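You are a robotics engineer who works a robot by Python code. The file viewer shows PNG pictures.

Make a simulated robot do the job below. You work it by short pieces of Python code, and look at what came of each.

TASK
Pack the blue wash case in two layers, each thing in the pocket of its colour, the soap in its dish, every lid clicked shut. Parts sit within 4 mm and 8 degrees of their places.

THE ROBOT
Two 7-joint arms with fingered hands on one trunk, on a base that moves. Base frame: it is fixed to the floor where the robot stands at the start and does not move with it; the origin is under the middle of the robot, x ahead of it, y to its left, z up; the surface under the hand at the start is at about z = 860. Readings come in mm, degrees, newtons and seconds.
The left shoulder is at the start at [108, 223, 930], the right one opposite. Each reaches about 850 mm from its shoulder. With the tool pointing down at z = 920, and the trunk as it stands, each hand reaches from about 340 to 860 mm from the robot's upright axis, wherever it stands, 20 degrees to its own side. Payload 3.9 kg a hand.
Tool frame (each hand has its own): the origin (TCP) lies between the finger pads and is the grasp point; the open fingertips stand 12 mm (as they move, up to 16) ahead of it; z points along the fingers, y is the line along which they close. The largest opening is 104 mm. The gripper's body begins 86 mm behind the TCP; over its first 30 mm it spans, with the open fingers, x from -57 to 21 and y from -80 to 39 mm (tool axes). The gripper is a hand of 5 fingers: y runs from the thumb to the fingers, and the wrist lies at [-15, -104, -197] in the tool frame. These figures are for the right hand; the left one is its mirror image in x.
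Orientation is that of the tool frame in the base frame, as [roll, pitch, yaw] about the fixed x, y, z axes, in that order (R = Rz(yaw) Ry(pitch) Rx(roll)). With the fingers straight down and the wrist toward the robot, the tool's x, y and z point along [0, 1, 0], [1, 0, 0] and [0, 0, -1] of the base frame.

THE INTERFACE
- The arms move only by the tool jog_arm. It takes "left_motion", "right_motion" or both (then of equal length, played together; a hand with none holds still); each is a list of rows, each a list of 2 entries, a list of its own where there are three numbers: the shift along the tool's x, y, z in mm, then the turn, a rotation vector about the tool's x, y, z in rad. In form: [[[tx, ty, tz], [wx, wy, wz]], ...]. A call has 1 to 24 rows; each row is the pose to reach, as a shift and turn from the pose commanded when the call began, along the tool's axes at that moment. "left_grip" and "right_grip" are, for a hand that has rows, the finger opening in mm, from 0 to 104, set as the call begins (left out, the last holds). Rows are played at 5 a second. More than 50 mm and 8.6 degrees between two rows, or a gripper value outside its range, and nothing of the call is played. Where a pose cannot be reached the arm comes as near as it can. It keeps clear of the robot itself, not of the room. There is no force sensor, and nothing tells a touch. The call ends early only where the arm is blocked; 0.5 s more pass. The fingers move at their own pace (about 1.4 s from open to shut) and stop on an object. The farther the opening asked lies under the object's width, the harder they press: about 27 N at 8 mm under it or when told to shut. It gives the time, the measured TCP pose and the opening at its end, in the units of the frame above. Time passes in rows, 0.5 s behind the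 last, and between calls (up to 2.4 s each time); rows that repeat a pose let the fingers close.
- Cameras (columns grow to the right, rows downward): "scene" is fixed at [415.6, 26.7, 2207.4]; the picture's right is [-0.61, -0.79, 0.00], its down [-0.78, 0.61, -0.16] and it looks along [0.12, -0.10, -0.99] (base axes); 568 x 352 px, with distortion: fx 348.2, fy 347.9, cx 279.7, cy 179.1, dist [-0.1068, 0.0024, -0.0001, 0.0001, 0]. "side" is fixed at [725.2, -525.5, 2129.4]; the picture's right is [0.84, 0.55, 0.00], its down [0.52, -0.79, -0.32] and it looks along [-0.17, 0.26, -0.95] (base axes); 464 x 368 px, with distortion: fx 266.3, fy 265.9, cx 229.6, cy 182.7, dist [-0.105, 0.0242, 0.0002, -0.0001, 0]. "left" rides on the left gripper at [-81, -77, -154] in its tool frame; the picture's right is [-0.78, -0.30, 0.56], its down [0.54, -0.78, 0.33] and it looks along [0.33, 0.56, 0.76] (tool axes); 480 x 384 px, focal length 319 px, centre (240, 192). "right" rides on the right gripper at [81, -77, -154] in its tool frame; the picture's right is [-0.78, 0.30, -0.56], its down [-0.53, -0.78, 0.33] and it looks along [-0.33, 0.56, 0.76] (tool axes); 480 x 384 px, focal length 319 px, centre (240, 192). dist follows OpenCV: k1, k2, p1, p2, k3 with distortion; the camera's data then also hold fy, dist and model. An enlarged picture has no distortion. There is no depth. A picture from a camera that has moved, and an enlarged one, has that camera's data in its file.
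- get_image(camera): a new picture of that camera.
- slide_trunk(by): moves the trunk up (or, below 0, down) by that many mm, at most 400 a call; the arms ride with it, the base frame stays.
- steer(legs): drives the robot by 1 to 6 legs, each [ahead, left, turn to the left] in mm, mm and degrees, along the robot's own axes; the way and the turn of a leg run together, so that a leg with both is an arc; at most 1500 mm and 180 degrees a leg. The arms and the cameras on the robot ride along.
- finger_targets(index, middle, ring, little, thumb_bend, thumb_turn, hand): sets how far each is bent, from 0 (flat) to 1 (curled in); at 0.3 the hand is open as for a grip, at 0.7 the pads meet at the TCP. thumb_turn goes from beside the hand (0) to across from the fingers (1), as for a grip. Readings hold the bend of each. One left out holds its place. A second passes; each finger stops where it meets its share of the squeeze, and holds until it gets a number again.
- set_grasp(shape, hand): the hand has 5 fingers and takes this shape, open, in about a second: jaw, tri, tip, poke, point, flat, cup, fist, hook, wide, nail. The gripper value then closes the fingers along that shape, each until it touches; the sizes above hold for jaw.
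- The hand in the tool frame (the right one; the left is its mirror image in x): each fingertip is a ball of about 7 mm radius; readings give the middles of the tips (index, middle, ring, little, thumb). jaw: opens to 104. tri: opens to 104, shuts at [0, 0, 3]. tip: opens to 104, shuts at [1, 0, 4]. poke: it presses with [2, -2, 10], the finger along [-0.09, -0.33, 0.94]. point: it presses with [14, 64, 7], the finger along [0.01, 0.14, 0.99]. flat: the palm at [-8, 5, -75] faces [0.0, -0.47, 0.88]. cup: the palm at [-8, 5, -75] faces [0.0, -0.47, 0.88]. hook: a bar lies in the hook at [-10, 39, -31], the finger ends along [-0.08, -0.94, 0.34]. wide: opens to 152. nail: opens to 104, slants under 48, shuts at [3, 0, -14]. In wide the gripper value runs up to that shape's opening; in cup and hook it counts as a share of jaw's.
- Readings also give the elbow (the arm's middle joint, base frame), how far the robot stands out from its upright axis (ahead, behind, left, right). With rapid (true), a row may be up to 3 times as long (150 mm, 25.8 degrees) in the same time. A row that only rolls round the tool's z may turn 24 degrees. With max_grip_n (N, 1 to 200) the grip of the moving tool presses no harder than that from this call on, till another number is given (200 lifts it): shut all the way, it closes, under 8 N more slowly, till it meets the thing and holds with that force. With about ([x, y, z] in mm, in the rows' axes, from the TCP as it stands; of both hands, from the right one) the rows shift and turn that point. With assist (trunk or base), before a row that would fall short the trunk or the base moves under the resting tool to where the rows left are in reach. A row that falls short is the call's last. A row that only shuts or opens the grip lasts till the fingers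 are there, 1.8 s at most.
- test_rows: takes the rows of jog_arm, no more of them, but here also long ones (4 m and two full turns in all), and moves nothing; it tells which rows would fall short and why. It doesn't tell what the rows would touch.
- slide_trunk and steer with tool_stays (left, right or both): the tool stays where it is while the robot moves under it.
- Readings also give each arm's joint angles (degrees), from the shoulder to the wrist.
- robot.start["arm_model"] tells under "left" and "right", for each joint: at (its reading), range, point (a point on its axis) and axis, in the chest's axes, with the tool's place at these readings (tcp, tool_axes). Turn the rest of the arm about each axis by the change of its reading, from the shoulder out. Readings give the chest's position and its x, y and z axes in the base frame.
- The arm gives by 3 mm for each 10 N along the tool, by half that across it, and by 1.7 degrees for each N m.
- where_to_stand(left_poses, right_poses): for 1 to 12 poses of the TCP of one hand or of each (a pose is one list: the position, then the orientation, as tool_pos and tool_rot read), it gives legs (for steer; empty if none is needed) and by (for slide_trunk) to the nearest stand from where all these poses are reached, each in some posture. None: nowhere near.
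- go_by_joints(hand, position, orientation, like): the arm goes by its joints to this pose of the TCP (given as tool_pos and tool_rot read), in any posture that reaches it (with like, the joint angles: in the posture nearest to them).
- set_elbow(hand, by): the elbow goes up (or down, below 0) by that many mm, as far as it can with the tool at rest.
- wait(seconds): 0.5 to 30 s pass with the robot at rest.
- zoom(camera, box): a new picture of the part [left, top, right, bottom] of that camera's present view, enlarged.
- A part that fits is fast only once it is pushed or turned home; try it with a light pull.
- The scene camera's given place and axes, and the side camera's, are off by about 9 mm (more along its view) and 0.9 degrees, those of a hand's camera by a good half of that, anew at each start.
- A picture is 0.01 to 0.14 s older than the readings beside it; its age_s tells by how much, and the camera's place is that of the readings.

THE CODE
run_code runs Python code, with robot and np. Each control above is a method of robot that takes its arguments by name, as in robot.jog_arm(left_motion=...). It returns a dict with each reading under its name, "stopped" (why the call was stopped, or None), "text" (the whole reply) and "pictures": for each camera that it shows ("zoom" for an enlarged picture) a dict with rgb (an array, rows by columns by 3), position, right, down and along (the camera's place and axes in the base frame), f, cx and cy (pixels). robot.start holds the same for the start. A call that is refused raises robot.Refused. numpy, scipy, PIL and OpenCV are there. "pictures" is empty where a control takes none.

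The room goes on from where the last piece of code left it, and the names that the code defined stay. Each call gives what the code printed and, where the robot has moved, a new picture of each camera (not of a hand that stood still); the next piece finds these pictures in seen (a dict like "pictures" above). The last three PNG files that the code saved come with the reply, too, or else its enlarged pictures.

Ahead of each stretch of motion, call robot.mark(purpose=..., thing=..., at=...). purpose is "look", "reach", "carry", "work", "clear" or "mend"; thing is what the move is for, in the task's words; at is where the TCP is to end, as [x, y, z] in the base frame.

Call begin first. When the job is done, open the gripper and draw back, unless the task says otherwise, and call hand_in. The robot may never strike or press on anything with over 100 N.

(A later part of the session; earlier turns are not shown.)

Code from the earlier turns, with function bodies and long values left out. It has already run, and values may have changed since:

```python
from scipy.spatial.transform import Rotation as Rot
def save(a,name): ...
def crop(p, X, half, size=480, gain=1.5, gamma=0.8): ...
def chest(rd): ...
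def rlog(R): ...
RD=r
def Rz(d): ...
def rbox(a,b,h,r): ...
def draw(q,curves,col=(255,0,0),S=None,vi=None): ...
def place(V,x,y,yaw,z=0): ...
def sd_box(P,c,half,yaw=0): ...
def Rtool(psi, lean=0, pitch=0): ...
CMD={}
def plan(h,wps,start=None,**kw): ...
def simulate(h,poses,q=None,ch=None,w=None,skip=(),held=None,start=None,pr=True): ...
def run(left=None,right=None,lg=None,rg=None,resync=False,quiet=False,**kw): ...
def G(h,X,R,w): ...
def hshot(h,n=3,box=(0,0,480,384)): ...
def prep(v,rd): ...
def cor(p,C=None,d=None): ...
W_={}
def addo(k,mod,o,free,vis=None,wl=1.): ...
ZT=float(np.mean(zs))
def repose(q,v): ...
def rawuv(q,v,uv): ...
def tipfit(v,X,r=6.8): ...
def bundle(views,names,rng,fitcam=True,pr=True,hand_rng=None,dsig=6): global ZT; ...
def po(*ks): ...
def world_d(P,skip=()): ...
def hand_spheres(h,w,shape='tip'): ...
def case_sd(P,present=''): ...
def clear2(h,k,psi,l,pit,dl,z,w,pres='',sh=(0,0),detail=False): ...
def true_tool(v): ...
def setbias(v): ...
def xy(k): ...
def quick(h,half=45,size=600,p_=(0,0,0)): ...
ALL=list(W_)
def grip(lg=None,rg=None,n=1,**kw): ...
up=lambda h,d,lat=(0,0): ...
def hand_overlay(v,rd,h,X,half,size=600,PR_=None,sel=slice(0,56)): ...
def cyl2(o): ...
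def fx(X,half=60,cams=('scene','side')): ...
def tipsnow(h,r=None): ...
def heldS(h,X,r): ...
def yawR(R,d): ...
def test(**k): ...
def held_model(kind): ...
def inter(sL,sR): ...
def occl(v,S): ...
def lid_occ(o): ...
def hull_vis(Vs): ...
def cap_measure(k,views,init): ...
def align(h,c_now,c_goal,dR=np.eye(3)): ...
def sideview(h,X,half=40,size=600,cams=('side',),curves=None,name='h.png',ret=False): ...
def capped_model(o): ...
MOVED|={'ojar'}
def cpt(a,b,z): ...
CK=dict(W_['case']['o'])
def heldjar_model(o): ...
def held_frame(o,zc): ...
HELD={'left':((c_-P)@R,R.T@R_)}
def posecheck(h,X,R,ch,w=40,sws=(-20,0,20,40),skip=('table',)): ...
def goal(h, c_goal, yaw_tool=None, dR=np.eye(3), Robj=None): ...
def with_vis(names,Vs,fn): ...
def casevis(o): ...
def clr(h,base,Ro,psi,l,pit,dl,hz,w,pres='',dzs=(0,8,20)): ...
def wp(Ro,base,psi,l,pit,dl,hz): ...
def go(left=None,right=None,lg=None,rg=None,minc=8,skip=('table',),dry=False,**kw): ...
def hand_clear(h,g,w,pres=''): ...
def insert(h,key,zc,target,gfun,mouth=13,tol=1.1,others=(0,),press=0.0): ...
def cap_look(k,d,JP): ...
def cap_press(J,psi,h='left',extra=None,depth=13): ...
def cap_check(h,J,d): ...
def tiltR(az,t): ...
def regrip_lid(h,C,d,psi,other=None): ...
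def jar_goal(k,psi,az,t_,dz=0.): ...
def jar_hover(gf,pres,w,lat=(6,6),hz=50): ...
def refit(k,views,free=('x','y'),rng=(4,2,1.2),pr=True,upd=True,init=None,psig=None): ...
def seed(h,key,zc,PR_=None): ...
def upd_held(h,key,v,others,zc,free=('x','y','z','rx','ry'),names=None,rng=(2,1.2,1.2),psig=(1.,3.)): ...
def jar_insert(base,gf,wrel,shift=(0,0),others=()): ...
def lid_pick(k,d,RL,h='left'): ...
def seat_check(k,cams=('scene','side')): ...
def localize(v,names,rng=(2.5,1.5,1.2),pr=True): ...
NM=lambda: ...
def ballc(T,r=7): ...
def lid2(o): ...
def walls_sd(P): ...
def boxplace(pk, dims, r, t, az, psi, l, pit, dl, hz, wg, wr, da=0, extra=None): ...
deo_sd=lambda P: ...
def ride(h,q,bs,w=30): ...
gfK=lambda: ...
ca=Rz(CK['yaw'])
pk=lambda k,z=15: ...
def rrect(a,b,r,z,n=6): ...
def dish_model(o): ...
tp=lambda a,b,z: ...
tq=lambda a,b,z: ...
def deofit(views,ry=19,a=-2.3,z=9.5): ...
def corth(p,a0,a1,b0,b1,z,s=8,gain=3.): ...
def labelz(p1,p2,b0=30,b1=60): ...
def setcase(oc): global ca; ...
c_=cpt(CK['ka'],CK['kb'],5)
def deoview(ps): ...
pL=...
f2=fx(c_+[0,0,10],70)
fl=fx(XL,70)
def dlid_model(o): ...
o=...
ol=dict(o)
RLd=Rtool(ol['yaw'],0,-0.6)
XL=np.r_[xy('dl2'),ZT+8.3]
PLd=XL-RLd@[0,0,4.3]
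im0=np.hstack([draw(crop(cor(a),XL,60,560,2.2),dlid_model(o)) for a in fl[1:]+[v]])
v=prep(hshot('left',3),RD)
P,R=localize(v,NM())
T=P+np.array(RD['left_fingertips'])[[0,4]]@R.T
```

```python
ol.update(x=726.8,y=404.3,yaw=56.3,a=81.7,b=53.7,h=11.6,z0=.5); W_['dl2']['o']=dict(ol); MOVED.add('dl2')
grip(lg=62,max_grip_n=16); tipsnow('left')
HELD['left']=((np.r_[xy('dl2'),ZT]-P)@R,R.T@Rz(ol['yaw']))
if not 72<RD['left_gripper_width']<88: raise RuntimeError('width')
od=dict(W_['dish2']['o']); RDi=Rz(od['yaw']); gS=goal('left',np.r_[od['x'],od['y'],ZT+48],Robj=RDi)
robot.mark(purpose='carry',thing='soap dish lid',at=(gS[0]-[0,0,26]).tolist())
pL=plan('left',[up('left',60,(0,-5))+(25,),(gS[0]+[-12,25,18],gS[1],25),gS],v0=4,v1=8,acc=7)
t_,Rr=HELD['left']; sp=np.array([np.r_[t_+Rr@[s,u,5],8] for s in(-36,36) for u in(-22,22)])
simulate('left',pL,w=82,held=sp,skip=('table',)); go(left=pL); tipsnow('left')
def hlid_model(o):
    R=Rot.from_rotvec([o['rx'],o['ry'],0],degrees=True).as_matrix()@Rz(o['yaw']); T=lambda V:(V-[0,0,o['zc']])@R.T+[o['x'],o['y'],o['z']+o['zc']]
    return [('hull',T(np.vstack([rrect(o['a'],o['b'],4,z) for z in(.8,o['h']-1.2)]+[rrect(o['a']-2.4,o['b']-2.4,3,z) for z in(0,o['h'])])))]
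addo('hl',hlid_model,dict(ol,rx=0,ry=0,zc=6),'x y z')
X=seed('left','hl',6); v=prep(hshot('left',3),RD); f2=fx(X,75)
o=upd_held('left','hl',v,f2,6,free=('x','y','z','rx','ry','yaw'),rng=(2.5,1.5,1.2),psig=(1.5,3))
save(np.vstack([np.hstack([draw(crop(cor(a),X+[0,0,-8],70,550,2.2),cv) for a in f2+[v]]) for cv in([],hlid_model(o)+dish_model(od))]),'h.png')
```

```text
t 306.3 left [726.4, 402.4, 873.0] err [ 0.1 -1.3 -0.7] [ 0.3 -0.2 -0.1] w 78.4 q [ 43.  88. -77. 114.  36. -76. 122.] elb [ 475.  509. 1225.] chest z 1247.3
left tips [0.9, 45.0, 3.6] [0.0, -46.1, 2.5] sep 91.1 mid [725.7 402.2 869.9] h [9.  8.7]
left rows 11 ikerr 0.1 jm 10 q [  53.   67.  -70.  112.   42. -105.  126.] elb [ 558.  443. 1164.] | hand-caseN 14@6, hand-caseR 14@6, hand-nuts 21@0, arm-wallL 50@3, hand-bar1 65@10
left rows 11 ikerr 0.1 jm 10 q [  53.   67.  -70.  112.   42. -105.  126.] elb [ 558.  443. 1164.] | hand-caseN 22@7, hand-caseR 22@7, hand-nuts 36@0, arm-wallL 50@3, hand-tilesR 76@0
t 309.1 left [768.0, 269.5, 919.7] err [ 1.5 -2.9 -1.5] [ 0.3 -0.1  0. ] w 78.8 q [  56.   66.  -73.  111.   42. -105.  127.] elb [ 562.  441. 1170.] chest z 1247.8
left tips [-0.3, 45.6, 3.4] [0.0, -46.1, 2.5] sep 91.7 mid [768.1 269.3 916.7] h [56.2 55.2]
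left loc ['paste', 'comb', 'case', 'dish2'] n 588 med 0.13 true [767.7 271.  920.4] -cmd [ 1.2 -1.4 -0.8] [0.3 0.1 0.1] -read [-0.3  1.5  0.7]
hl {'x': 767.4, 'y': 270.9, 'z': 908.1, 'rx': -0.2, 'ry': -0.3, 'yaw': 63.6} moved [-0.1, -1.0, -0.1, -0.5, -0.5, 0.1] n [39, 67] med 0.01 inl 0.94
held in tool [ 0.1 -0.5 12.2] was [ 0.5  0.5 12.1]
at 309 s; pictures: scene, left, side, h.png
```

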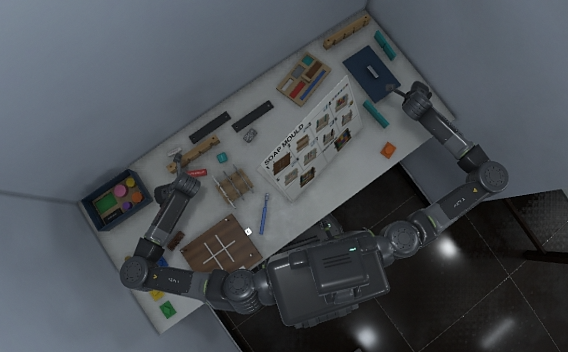

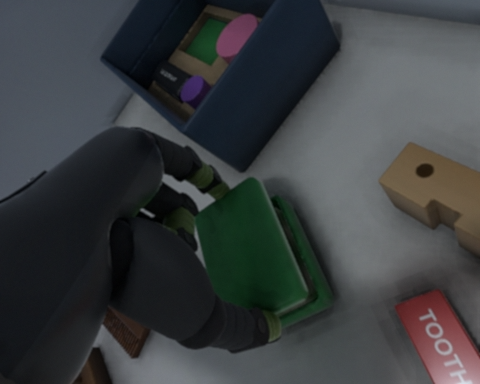

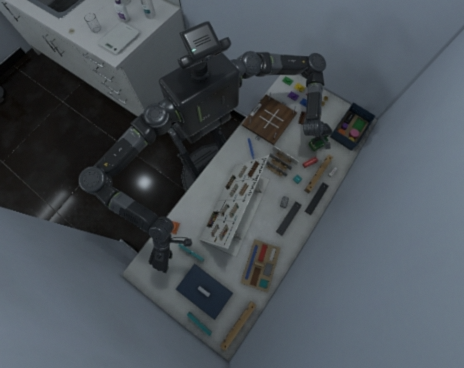

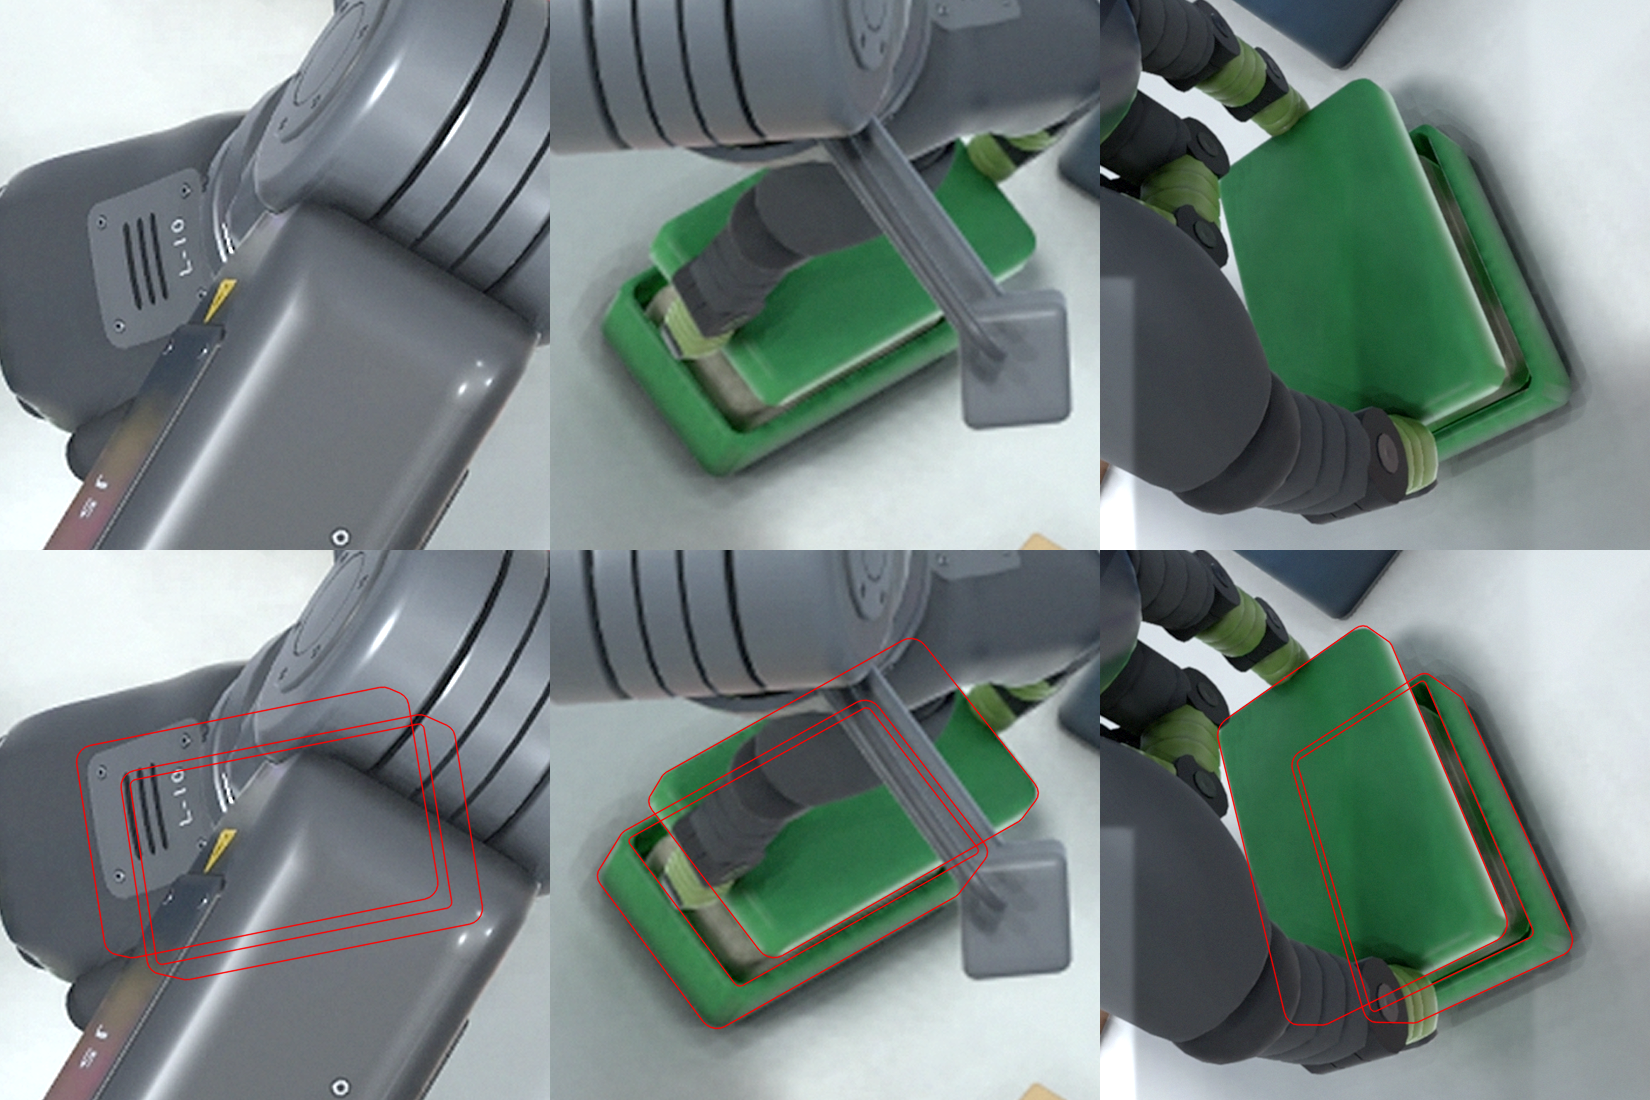

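```python
tgt=np.r_[od['x'],od['y'],ZT+22]; g=goal('left',tgt,Robj=RDi)
run(left=plan('left',[(g[0]+[0,0,15],g[1],8),(g[0]+[0,0,5.5],g[1])],v0=8,v1=3,acc=4,vmax=10))
X=seed('left','hl',6); v=prep(hshot('left',3),RD); f2=fx(X,75)
o=upd_held('left','hl',v,f2,6,free=('x','y','z','yaw'),rng=(1.5,1.2),psig=(1.,3)); c2,R_=held_frame(o,6); print('off',(c2-tgt)@RDi,np.degrees(rlog(R_@RDi.T)))
W_['dish2']['vis']=lambda o_:hull_vis([hlid_model(o)[0][1]]); refit('dish2',[f2[1],v],free=('x','y','yaw'),rng=(1.5,1.2),upd=False); W_['dish2']['vis']=None
save(np.vstack([np.hstack([draw(crop(cor(a),X+[0,0,-4],58,700,2.2),cv) for a in f2[1:]+[v]]) for cv in([],hlid_model(o)+dish_model(od)[:1])]),'h.png')
```

```text
t 310.4 left [766.7, 273.0, 901.0] err [ 0.  -0.4  0.2] [-0.2 -0.6  0.1] w 79.5 q [  54.   66.  -74.  109.   40. -102.  128.] elb [ 558.  440. 1161.] chest z 1247.8
left loc ['paste', 'comb', 'case', 'dish2'] n 510 med 0.19 true [767.  274.  901.4] -cmd [0.3 0.6 0.6] [-0.3 -0.4  0.2] -read [0.3 1.  0.4]
hl {'x': 767.0, 'y': 273.5, 'z': 888.9, 'yaw': 64.0} moved [0.3, -0.3, -0.2, 0.4] n [41, 70] med 0.07 inl 0.94
held in tool [-0.3 -0.6 12.4] was [ 0.1 -0.5 12.2]
off [ 0.5 -0.5  5.9] [-0.3 -0.4  0.6]
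dish2 {'x': 766.7, 'y': 273.7, 'yaw': 63.3} moved [0.3, 0.4, -0.1] n [58, 61] med 0.08 inl 0.84
at 310 s; pictures: scene, left, side, h.png
```

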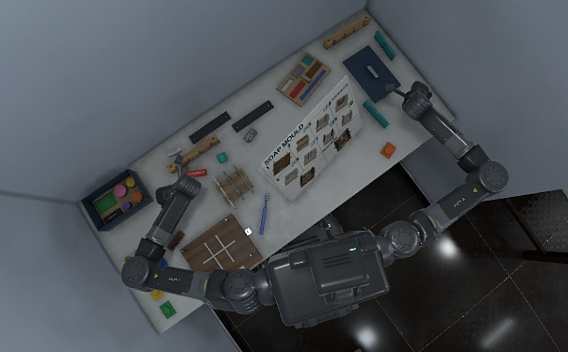

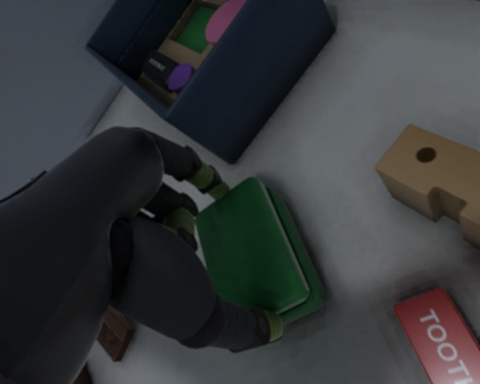

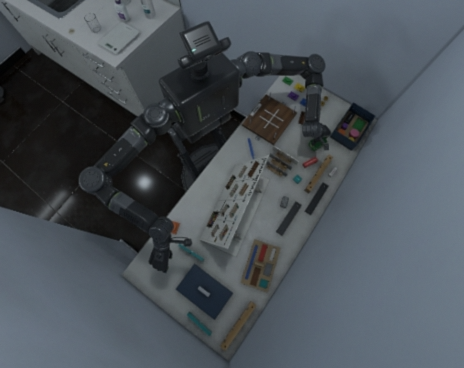

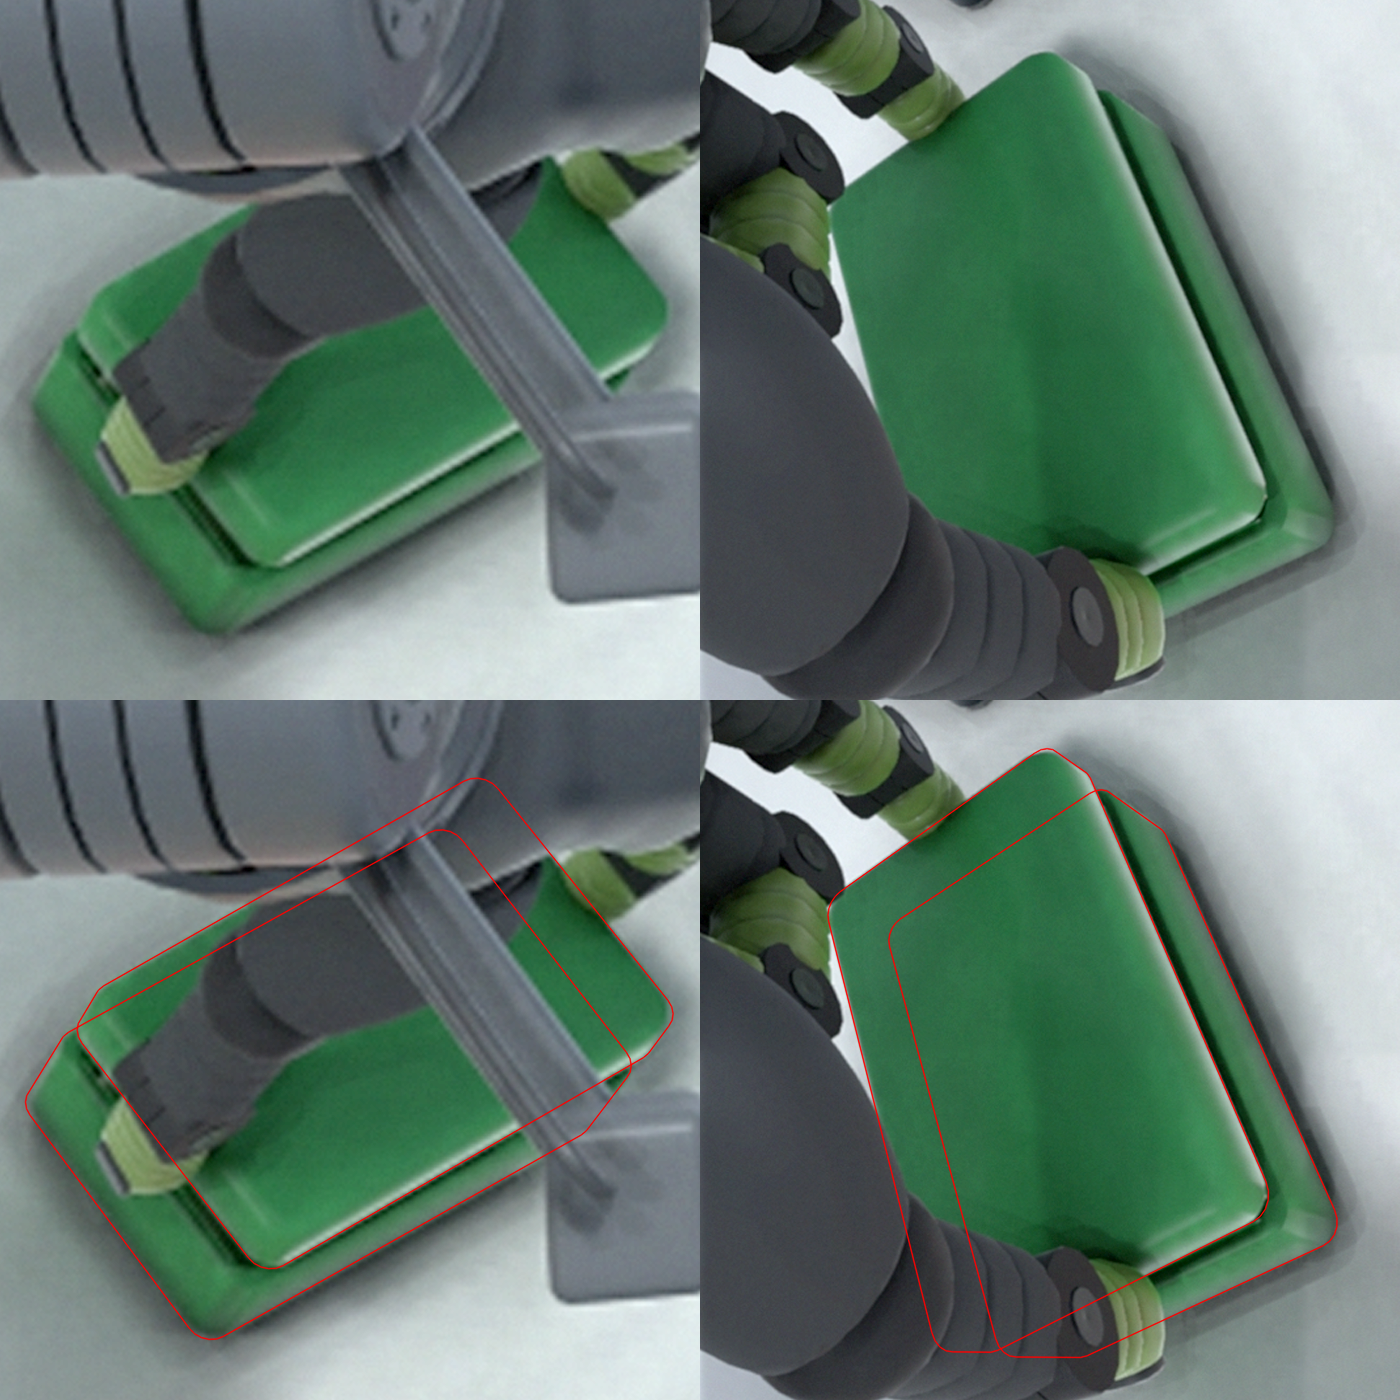

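```python
tgt=np.r_[766.5,273.5,ZT+22]; g=goal('left',tgt,Robj=RDi); robot.mark(purpose='work',thing='soap dish lid',at=g[0].tolist())
run(left=[(g[0]+[0,0,z_],g[1]) for z_ in(3.5,1.5,-.5,-2.5,-4.5)]); tipsnow('left')
def lidcheck(z0=22):
    v=prep(hshot('left',3),RD); f2=fx(tgt,75); with_vis(NM(),[hlid_model(W_['hl']['o'])[0][1]],lambda:localize(v,NM()))
    o=refit('hl',f2[1:]+[v],free=('x','y','z','rx','ry','yaw'),init=dict(x=tgt[0],y=tgt[1],z=ZT+z0,rx=0,ry=0,yaw=od['yaw']),rng=(2,1.2),psig=(2,3))
    return o,np.hstack([crop(cor(a),tgt,52,700,2.2)['rgb'] for a in f2[1:]+[v]])
o,im1=lidcheck(); save(im1,'h.png')
```

```text
t 311.6 left [765.7, 273.0, 895.8] err [-0.9 -0.9  4.8] [ 0.2 -0.1 -0. ] w 79.5 q [  53.   65.  -74.  109.   40. -102.  127.] elb [ 558.  438. 1163.] chest z 1247.4
left tips [-0.3, 45.6, 3.4] [-0.8, -46.1, 3.1] sep 91.7 mid [766.1 272.6 892.5] h [32.5 30.5]
left loc ['paste', 'comb', 'case', 'dish2'] n 447 med 0.25 true [766.8 274.1 895.3] -cmd [0.2 0.2 4.3] [ 0.1 -0.1 -0.1] -read [ 1.1  1.1 -0.5]
hl {'x': 766.6, 'y': 274.0, 'z': 883.8, 'rx': 0.4, 'ry': 0.1, 'yaw': 63.4} moved [0.1, 0.5, 0.8, 0.4, 0.1, 0.1] n [38, 70] med 0.09 inl 0.96
at 312 s; pictures: scene, left, side, h.png
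```

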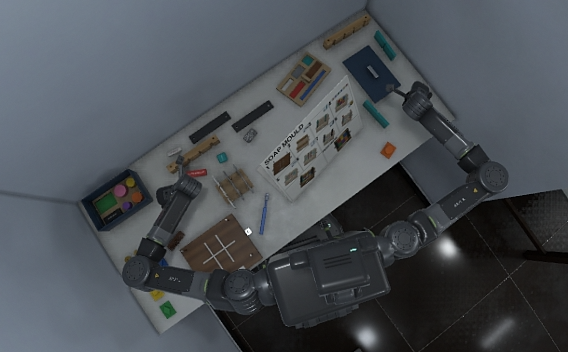

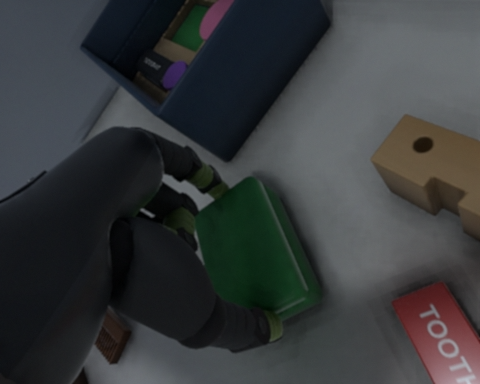

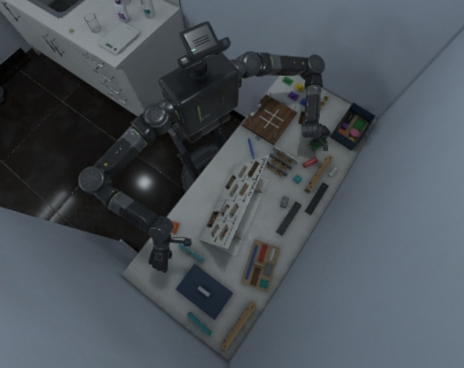

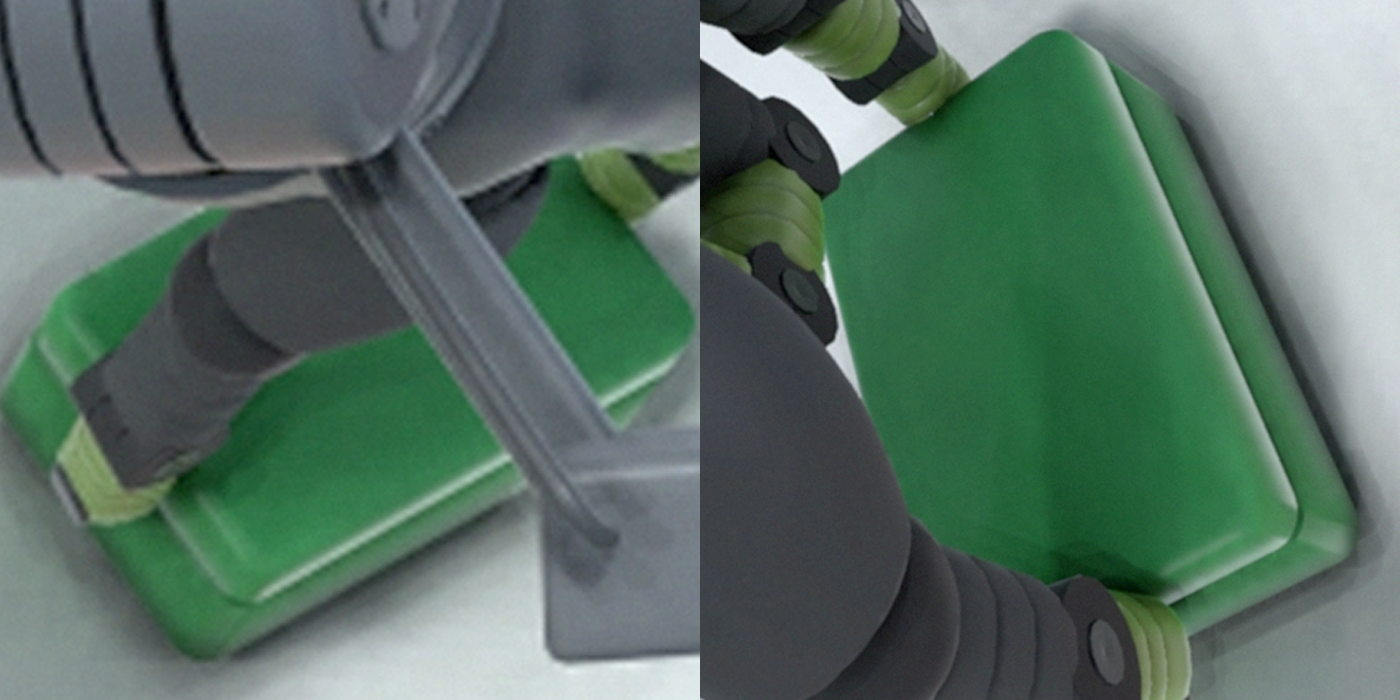

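```python
run(left=[(g[0]+[0,0,z_],g[1]) for z_ in(-5.5,-7.5,-9.5,-11.5)],lg=56,max_grip_n=28); tipsnow('left')
o,im2=lidcheck(); save(np.vstack([im1,im2]),'h.png')
```

```text
t 312.7 left [768.0, 272.2, 892.0] err [ 1.4 -1.7  8. ] [ 0.2 -0.2 -0. ] w 77.8 q [  53.   65.  -74.  108.   39. -101.  127.] elb [ 558.  437. 1160.] chest z 1248.1
left tips [1.0, 45.4, 3.5] [0.1, -45.6, 3.0] sep 91.0 mid [767.5 272.4 888.8] h [28.6 26.8]
left loc ['paste', 'comb', 'case', 'dish2'] n 471 med 0.10 true [767.7 273.5 892.6] -cmd [ 1.1 -0.4  8.6] [ 0.2 -0.3 -0.1] -read [-0.3  1.3  0.6]
hl {'x': 766.5, 'y': 273.9, 'z': 882.7, 'rx': 0.3, 'ry': -0.4, 'yaw': 63.5} moved [-0.0, 0.4, -0.4, 0.3, -0.4, 0.1] n [41, 65] med 0.02 inl 0.94
at 313 s; pictures: scene, side, h.png
```

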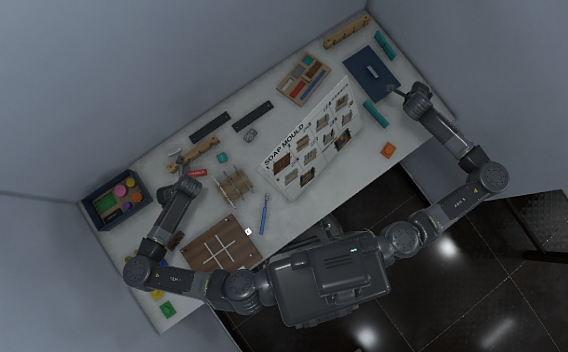

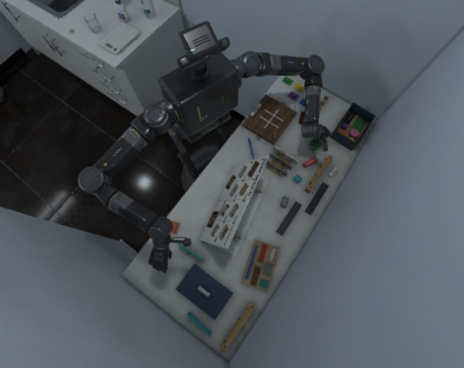

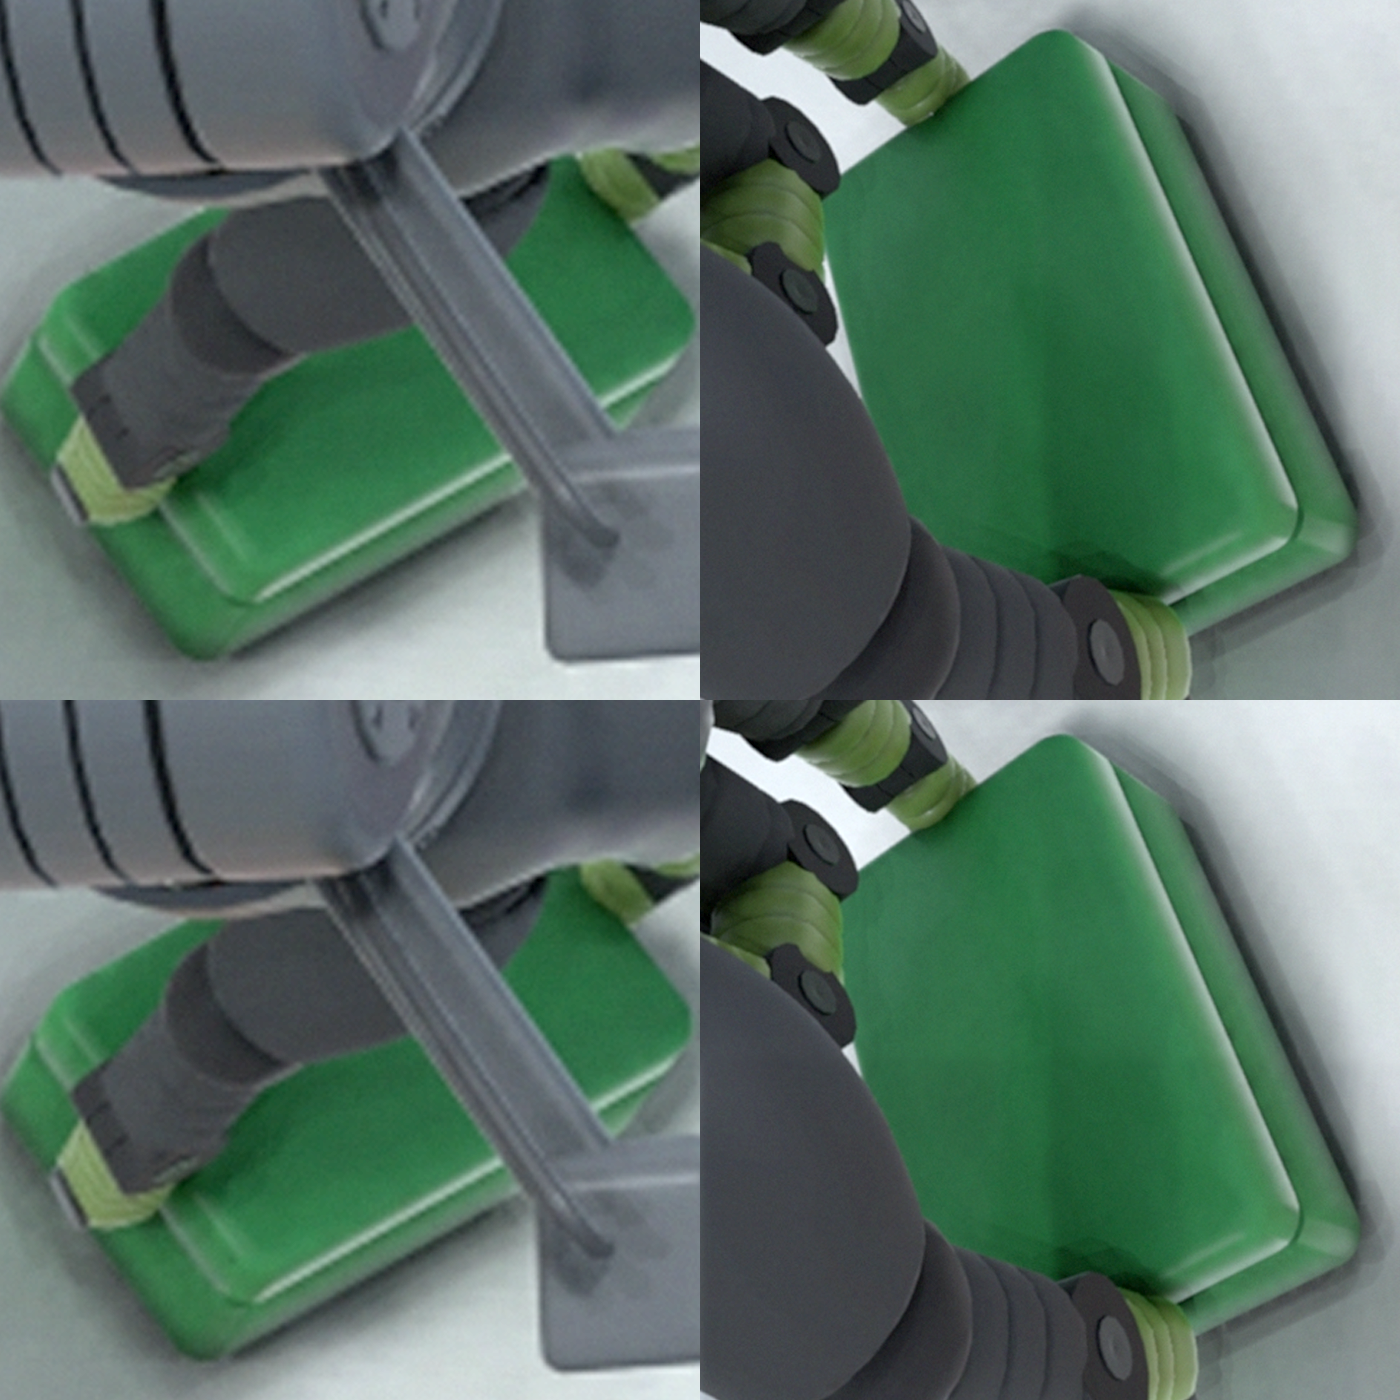

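```python
def rsd(P,c,hf,r): return sd_box(P,c,np.array(hf)-r)-r
deo_sd=lambda P:rsd(P,[CK['ka'],CK['kb'],15.5],[15,39,10.5],5)
def dishplace(t,pit,l,dl,hz,wg=48.5,wr=57,sh=2.5):
    Ro=tiltR(180,t); R=Ro@Rtool(0,l,pit); V=rbox(54,82,33.3,1.5)@Ro.T; zb=5.2-V[:,2].min(); low=V[V[:,2]+zb<15.5]
    near=min(low[:,0].min(),(V[:,0].min()-0)*0+(-27*np.cos(np.radians(t))-10*np.tan(np.radians(t))))
    a0=CK['ga']-CK['gw']/2+.9-near; base=np.array([a0,CK['gb'],zb]); out=[]
    S=hand_spheres('left',wg); mid=(S[0,:3]+S[13,:3])/2
    for w,s_ in((wg,0),(wr,sh)):
        S2=hand_spheres('left',w); P=base+Ro@[0,dl,hz]+(S2[:,:3]-mid)@R.T-[s_,0,0]
        far=(sd_box(P,[CK['A']/2+2.5,0,40],[2.5,111,40])-S2[:,3]).min(); lf=(np.minimum(sd_box(P,[0,108.5,40],[70.8,2.5,40]),sd_box(P,[0,103.8,20],[66,3,20]))-S2[:,3]).min()
        out+=[far,lf,(deo_sd(P)-S2[:,3]).min(),(sd_box(P,[-CK['A']/2-2.5,0,40],[2.5,111,40])-S2[:,3]).min()]
    return np.round(out,1),base.round(1)
for t in(5,7,9):
  for pit in(-5,-7.2):
    for l,dl in((-10,-2),):
        print(t,pit,l,dl,dishplace(t,pit,l,dl,27.3))
print(dishplace(7,-7.2,-14,-2,27.3),dishplace(7,-7.2,-8,-6,27.3))
```

```text
5 -5 -10 -2 (array([-3.3, 14.1,  9. , 29. , -3. , 14.1,  3.4, 26.3]), array([27.9, 55.6,  7.4]))
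5 -7.2 -10 -2 (array([-2.4, 14.3,  8.3, 27.3, -2.1, 14.3,  3. , 24.6]), array([27.9, 55.6,  7.4]))
7 -5 -10 -2 (array([-1.8, 14.9,  8.3, 26.7, -1.5, 14.9,  2.8, 24.1]), array([28.1, 55.6,  8.3]))
7 -7.2 -10 -2 (array([-1. , 15. ,  7.5, 25.1, -0.6, 15. ,  2.3, 22.4]), array([28.1, 55.6,  8.3]))
9 -5 -10 -2 (array([-0.3, 15.5,  7.5, 24.5, -0. , 15.5,  2.2, 21.9]), array([28.4, 55.6,  9.2]))
9 -7.2 -10 -2 (array([ 0.6, 15.5,  6.8, 23. ,  0.9, 15.5,  1.5, 20.3]), array([28.4, 55.6,  9.2]))
(array([-1. , 19.6,  7.5, 25.3, -0.7, 19.6,  2.2, 22.7]), array([28.1, 55.6,  8.3])) (array([-0.9, 15.7,  7.5, 25. , -0.6, 15.7,  2.3, 22.4]), array([28.1, 55.6,  8.3]))
at 313 s; pictures: none, as the robot has not moved
```

```python
P0,R0=CMD['left']
run(left=[(P0+[0,0,z_],R0) for z_ in(4,8.5,12,15.5)],lg=64,max_grip_n=16); tipsnow('left')
v=prep(hshot('left',3),RD); f2=fx(tgt,75); localize(v,['paste','comb','case'])
addo('hd',hlid_model,dict(x=766.5,y=273.8,z=ZT+7,yaw=63.4,rx=0,ry=0,a=82,b=53.8,h=33.2,zc=27),'x y z')
o=refit('hd',f2[1:]+[v],free=('x','y','z','h'),rng=(2,1.2),psig=(2,3)); print('base above counter',o['z']-ZT)
save(np.vstack([im2,np.hstack([crop(cor(a),tgt,52,700,2.2)['rgb'] for a in f2[1:]+[v]])]),'h.png')
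```

```text
t 313.9 left [766.1, 273.9, 898.6] err [-0.5  0.  -0.9] [ 0.3  0.2 -0. ] w 77.9 q [  55.   66.  -76.  109.   41. -102.  127.] elb [ 559.  438. 1165.] chest z 1247.6
left tips [-1.0, 45.0, 3.1] [-0.1, -45.5, 2.7] sep 90.5 mid [766.5 273.5 895.7] h [35.4 33.8]
left loc ['paste', 'comb', 'case'] n 394 med 0.15 true [766.4 274.9 898.9] -cmd [-0.2  1.  -0.6] [ 0.   0.3 -0.1] -read [0.3 1.  0.3]
hd {'x': 765.7, 'y': 274.8, 'z': 865.0, 'h': 33.1} moved [-0.8, 1.0, -3.1, -0.1] n [48, 75] med 0.30 inl 0.71
base above counter 3.949721531091882
at 314 s; pictures: scene, left, side, h.png
```

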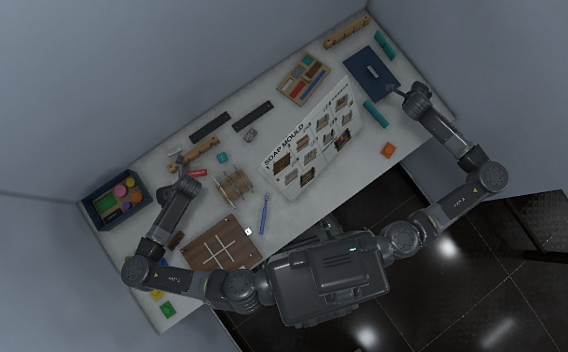

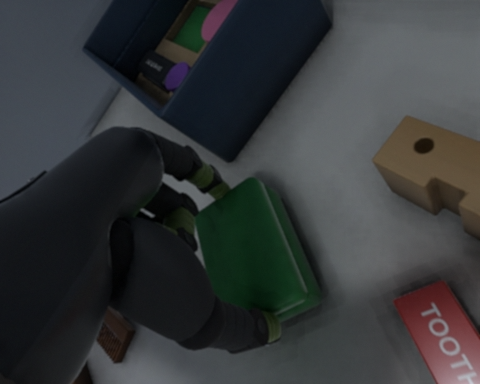

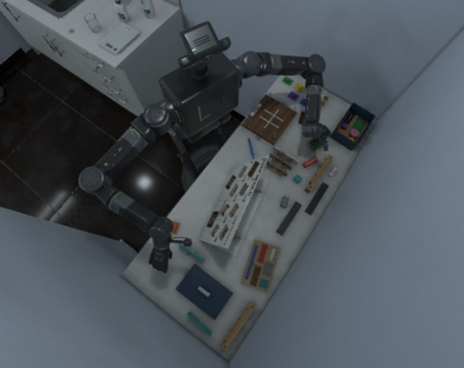

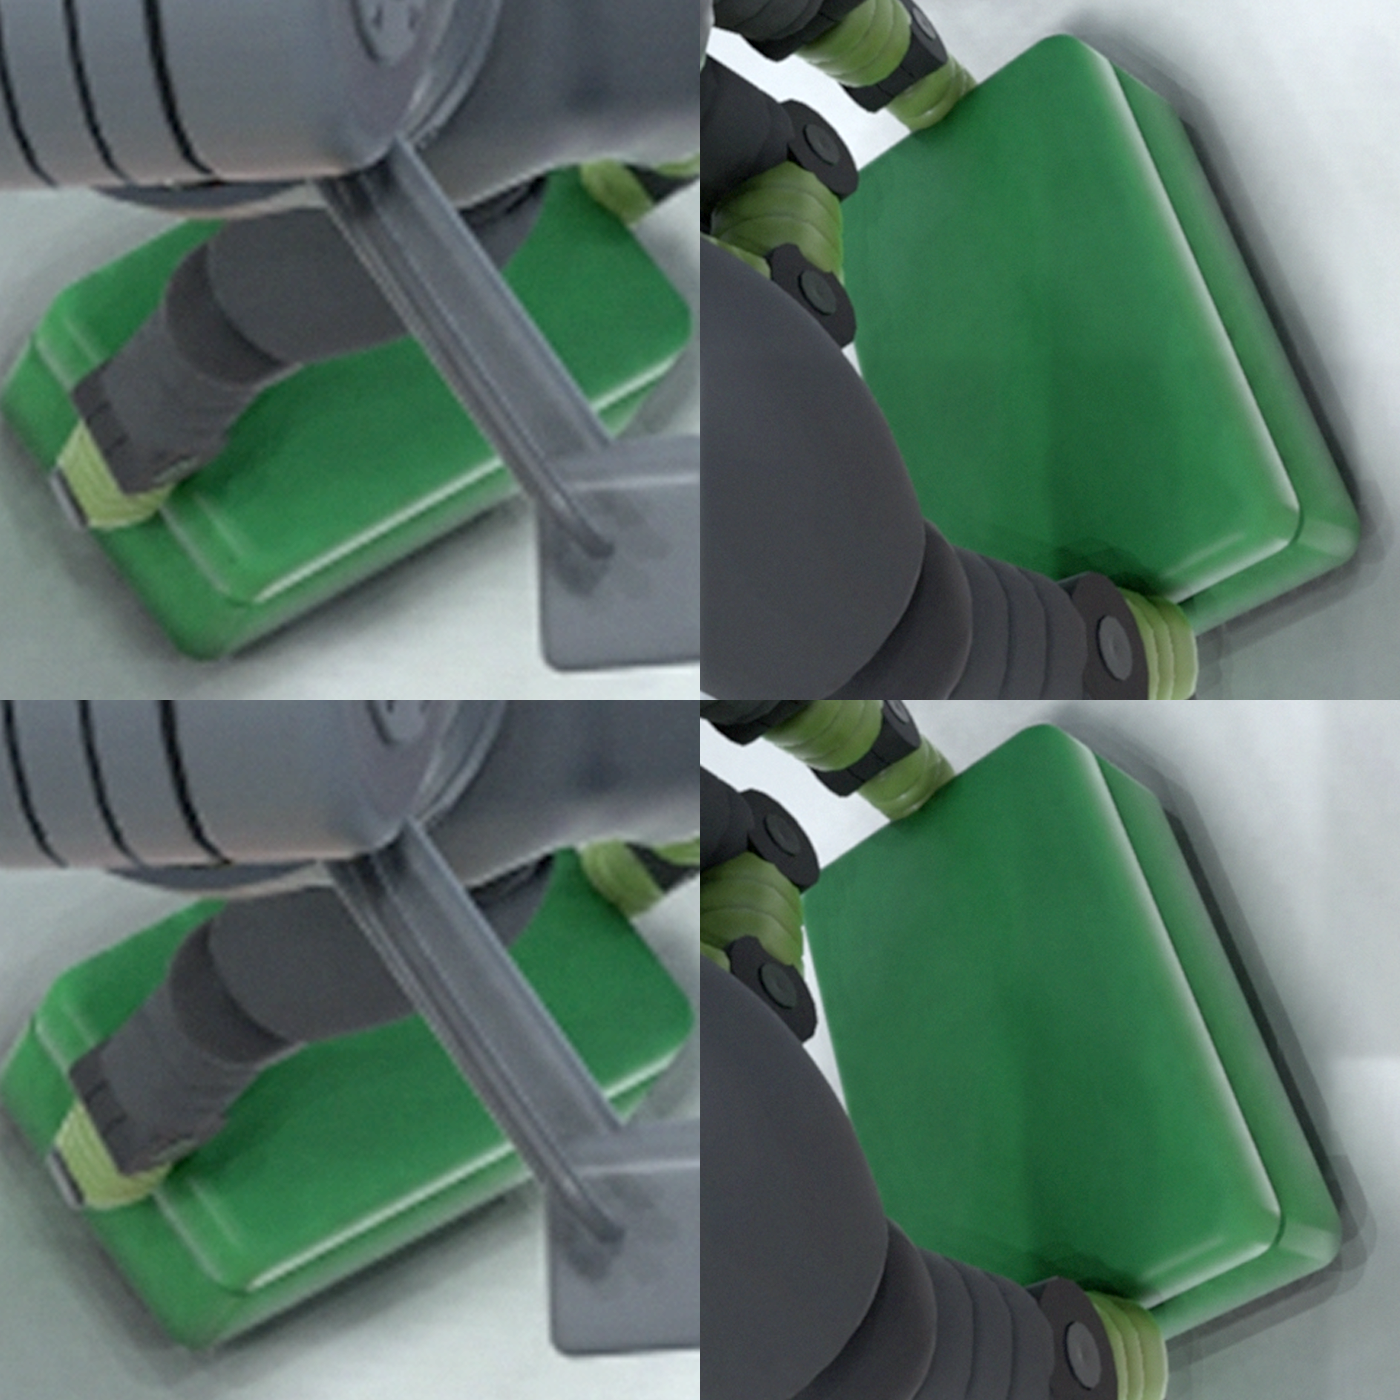

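```python
run(left=[up('left',-2.5),up('left',-4.8)])
RP=Rtool(63.4-90,-10,-7.5); XP=np.r_[np.array([766.3,274.])+Rz(-26.6)[:2,:2]@[0,-2],ZT+27.2]; PP=G('left',XP,RP,50)
robot.mark(purpose='reach',thing='soap dish',at=PP.tolist())
run(left=[CMD['left']],lg=95)
pL=plan('left',[up('left',28)+(12,),(PP+[0,0,30],Rtool(20,-5,-4),20),(PP+[0,0,22],RP)],v0=6,v1=8)
go(left=pL[:4],minc=8); go(left=pL[4:],lg=66); tipsnow('left')
W_['hd']['o'].update(x=766.3,y=274,z=ZT,h=33.2); v=prep(hshot('left',3),RD); f2=fx(tgt,75); localize(v,[k for k in NM() if k!='dish2']); setbias(v); MOVED.add('dish2')
o=refit('hd',f2+[v],free=('x','y','yaw','h','a','b'),rng=(2.5,1.5,1.2))
save(np.hstack([draw(crop(cor(a),tgt,62,560,2.2),hlid_model(o)) for a in f2+[v]]),'h.png')
```

```text
t 315.4 left [766.1, 273.2, 893.4] err [-0.5 -0.7 -1.3] [ 0.2  0.1 -0. ] w 77.7 q [  54.   66.  -76.  109.   40. -102.  127.] elb [ 560.  438. 1164.] chest z 1247.6
t 316.9 left [764.6, 272.8, 892.1] err [-2.  -1.1 -2.6] [ 0.3  0.2 -0. ] w 94.7 q [  54.   65.  -76.  109.   40. -101.  127.] elb [ 559.  439. 1162.] chest z 1247.6
left rows 4 ikerr 0.2 jm 11 q [ 57.  70. -76. 116.  38. -98. 116.] elb [ 549.  455. 1181.] | hand-caseN 26@0, hand-caseR 26@0, hand-bar1 86@3, hand-rackbase 103@0, hand-plateW 106@0
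t 318.3 left [765.1, 272.5, 920.4] err [-0.9 -0.8 -1.9] [ 0.2  0.2 -0.3] w 94.7 q [ 56.  70. -76. 115.  37. -98. 116.] elb [ 548.  457. 1180.] chest z 1247.6
left rows 12 ikerr 0.1 jm 19 q [ 51.  91. -83. 120.  23. -34.  60.] elb [ 466.  513. 1241.] | hand-bar1 27@11, hand-caseN 33@0, hand-caseR 33@0, arm-wallL 51@11, hand-pin1 98@11
t 321.6 left [764.6, 271.1, 912.8] err [-0.2 -0.8 -0.7] [ 0.2  0.4 -0. ] w 68.2 q [ 49.  91. -80. 119.  23. -34.  59.] elb [ 468.  509. 1241.] chest z 1247.3
left tips [-0.1, 40.4, 3.9] [-0.1, -41.1, 3.2] sep 81.5 mid [764.9 271.5 909.3] h [52.9 43.5]
left loc ['paste', 'balm', 'case', 'black1', 'bar1'] n 362 med 0.08 true [764.1 271.4 913. ] -cmd [-0.7 -0.5 -0.5] [ 0.3  0.3 -0.1] -read [-0.5  0.3  0.2]
hd {'x': 765.6, 'y': 274.1, 'yaw': 62.5, 'h': 33.6, 'a': 81.4, 'b': 53.1} moved [-0.7, 0.1, -0.9, 0.4, -0.6, -0.7] n [60, 92, 104] med 0.12 inl 0.91
at 322 s; pictures: scene, left, side, h.png
```

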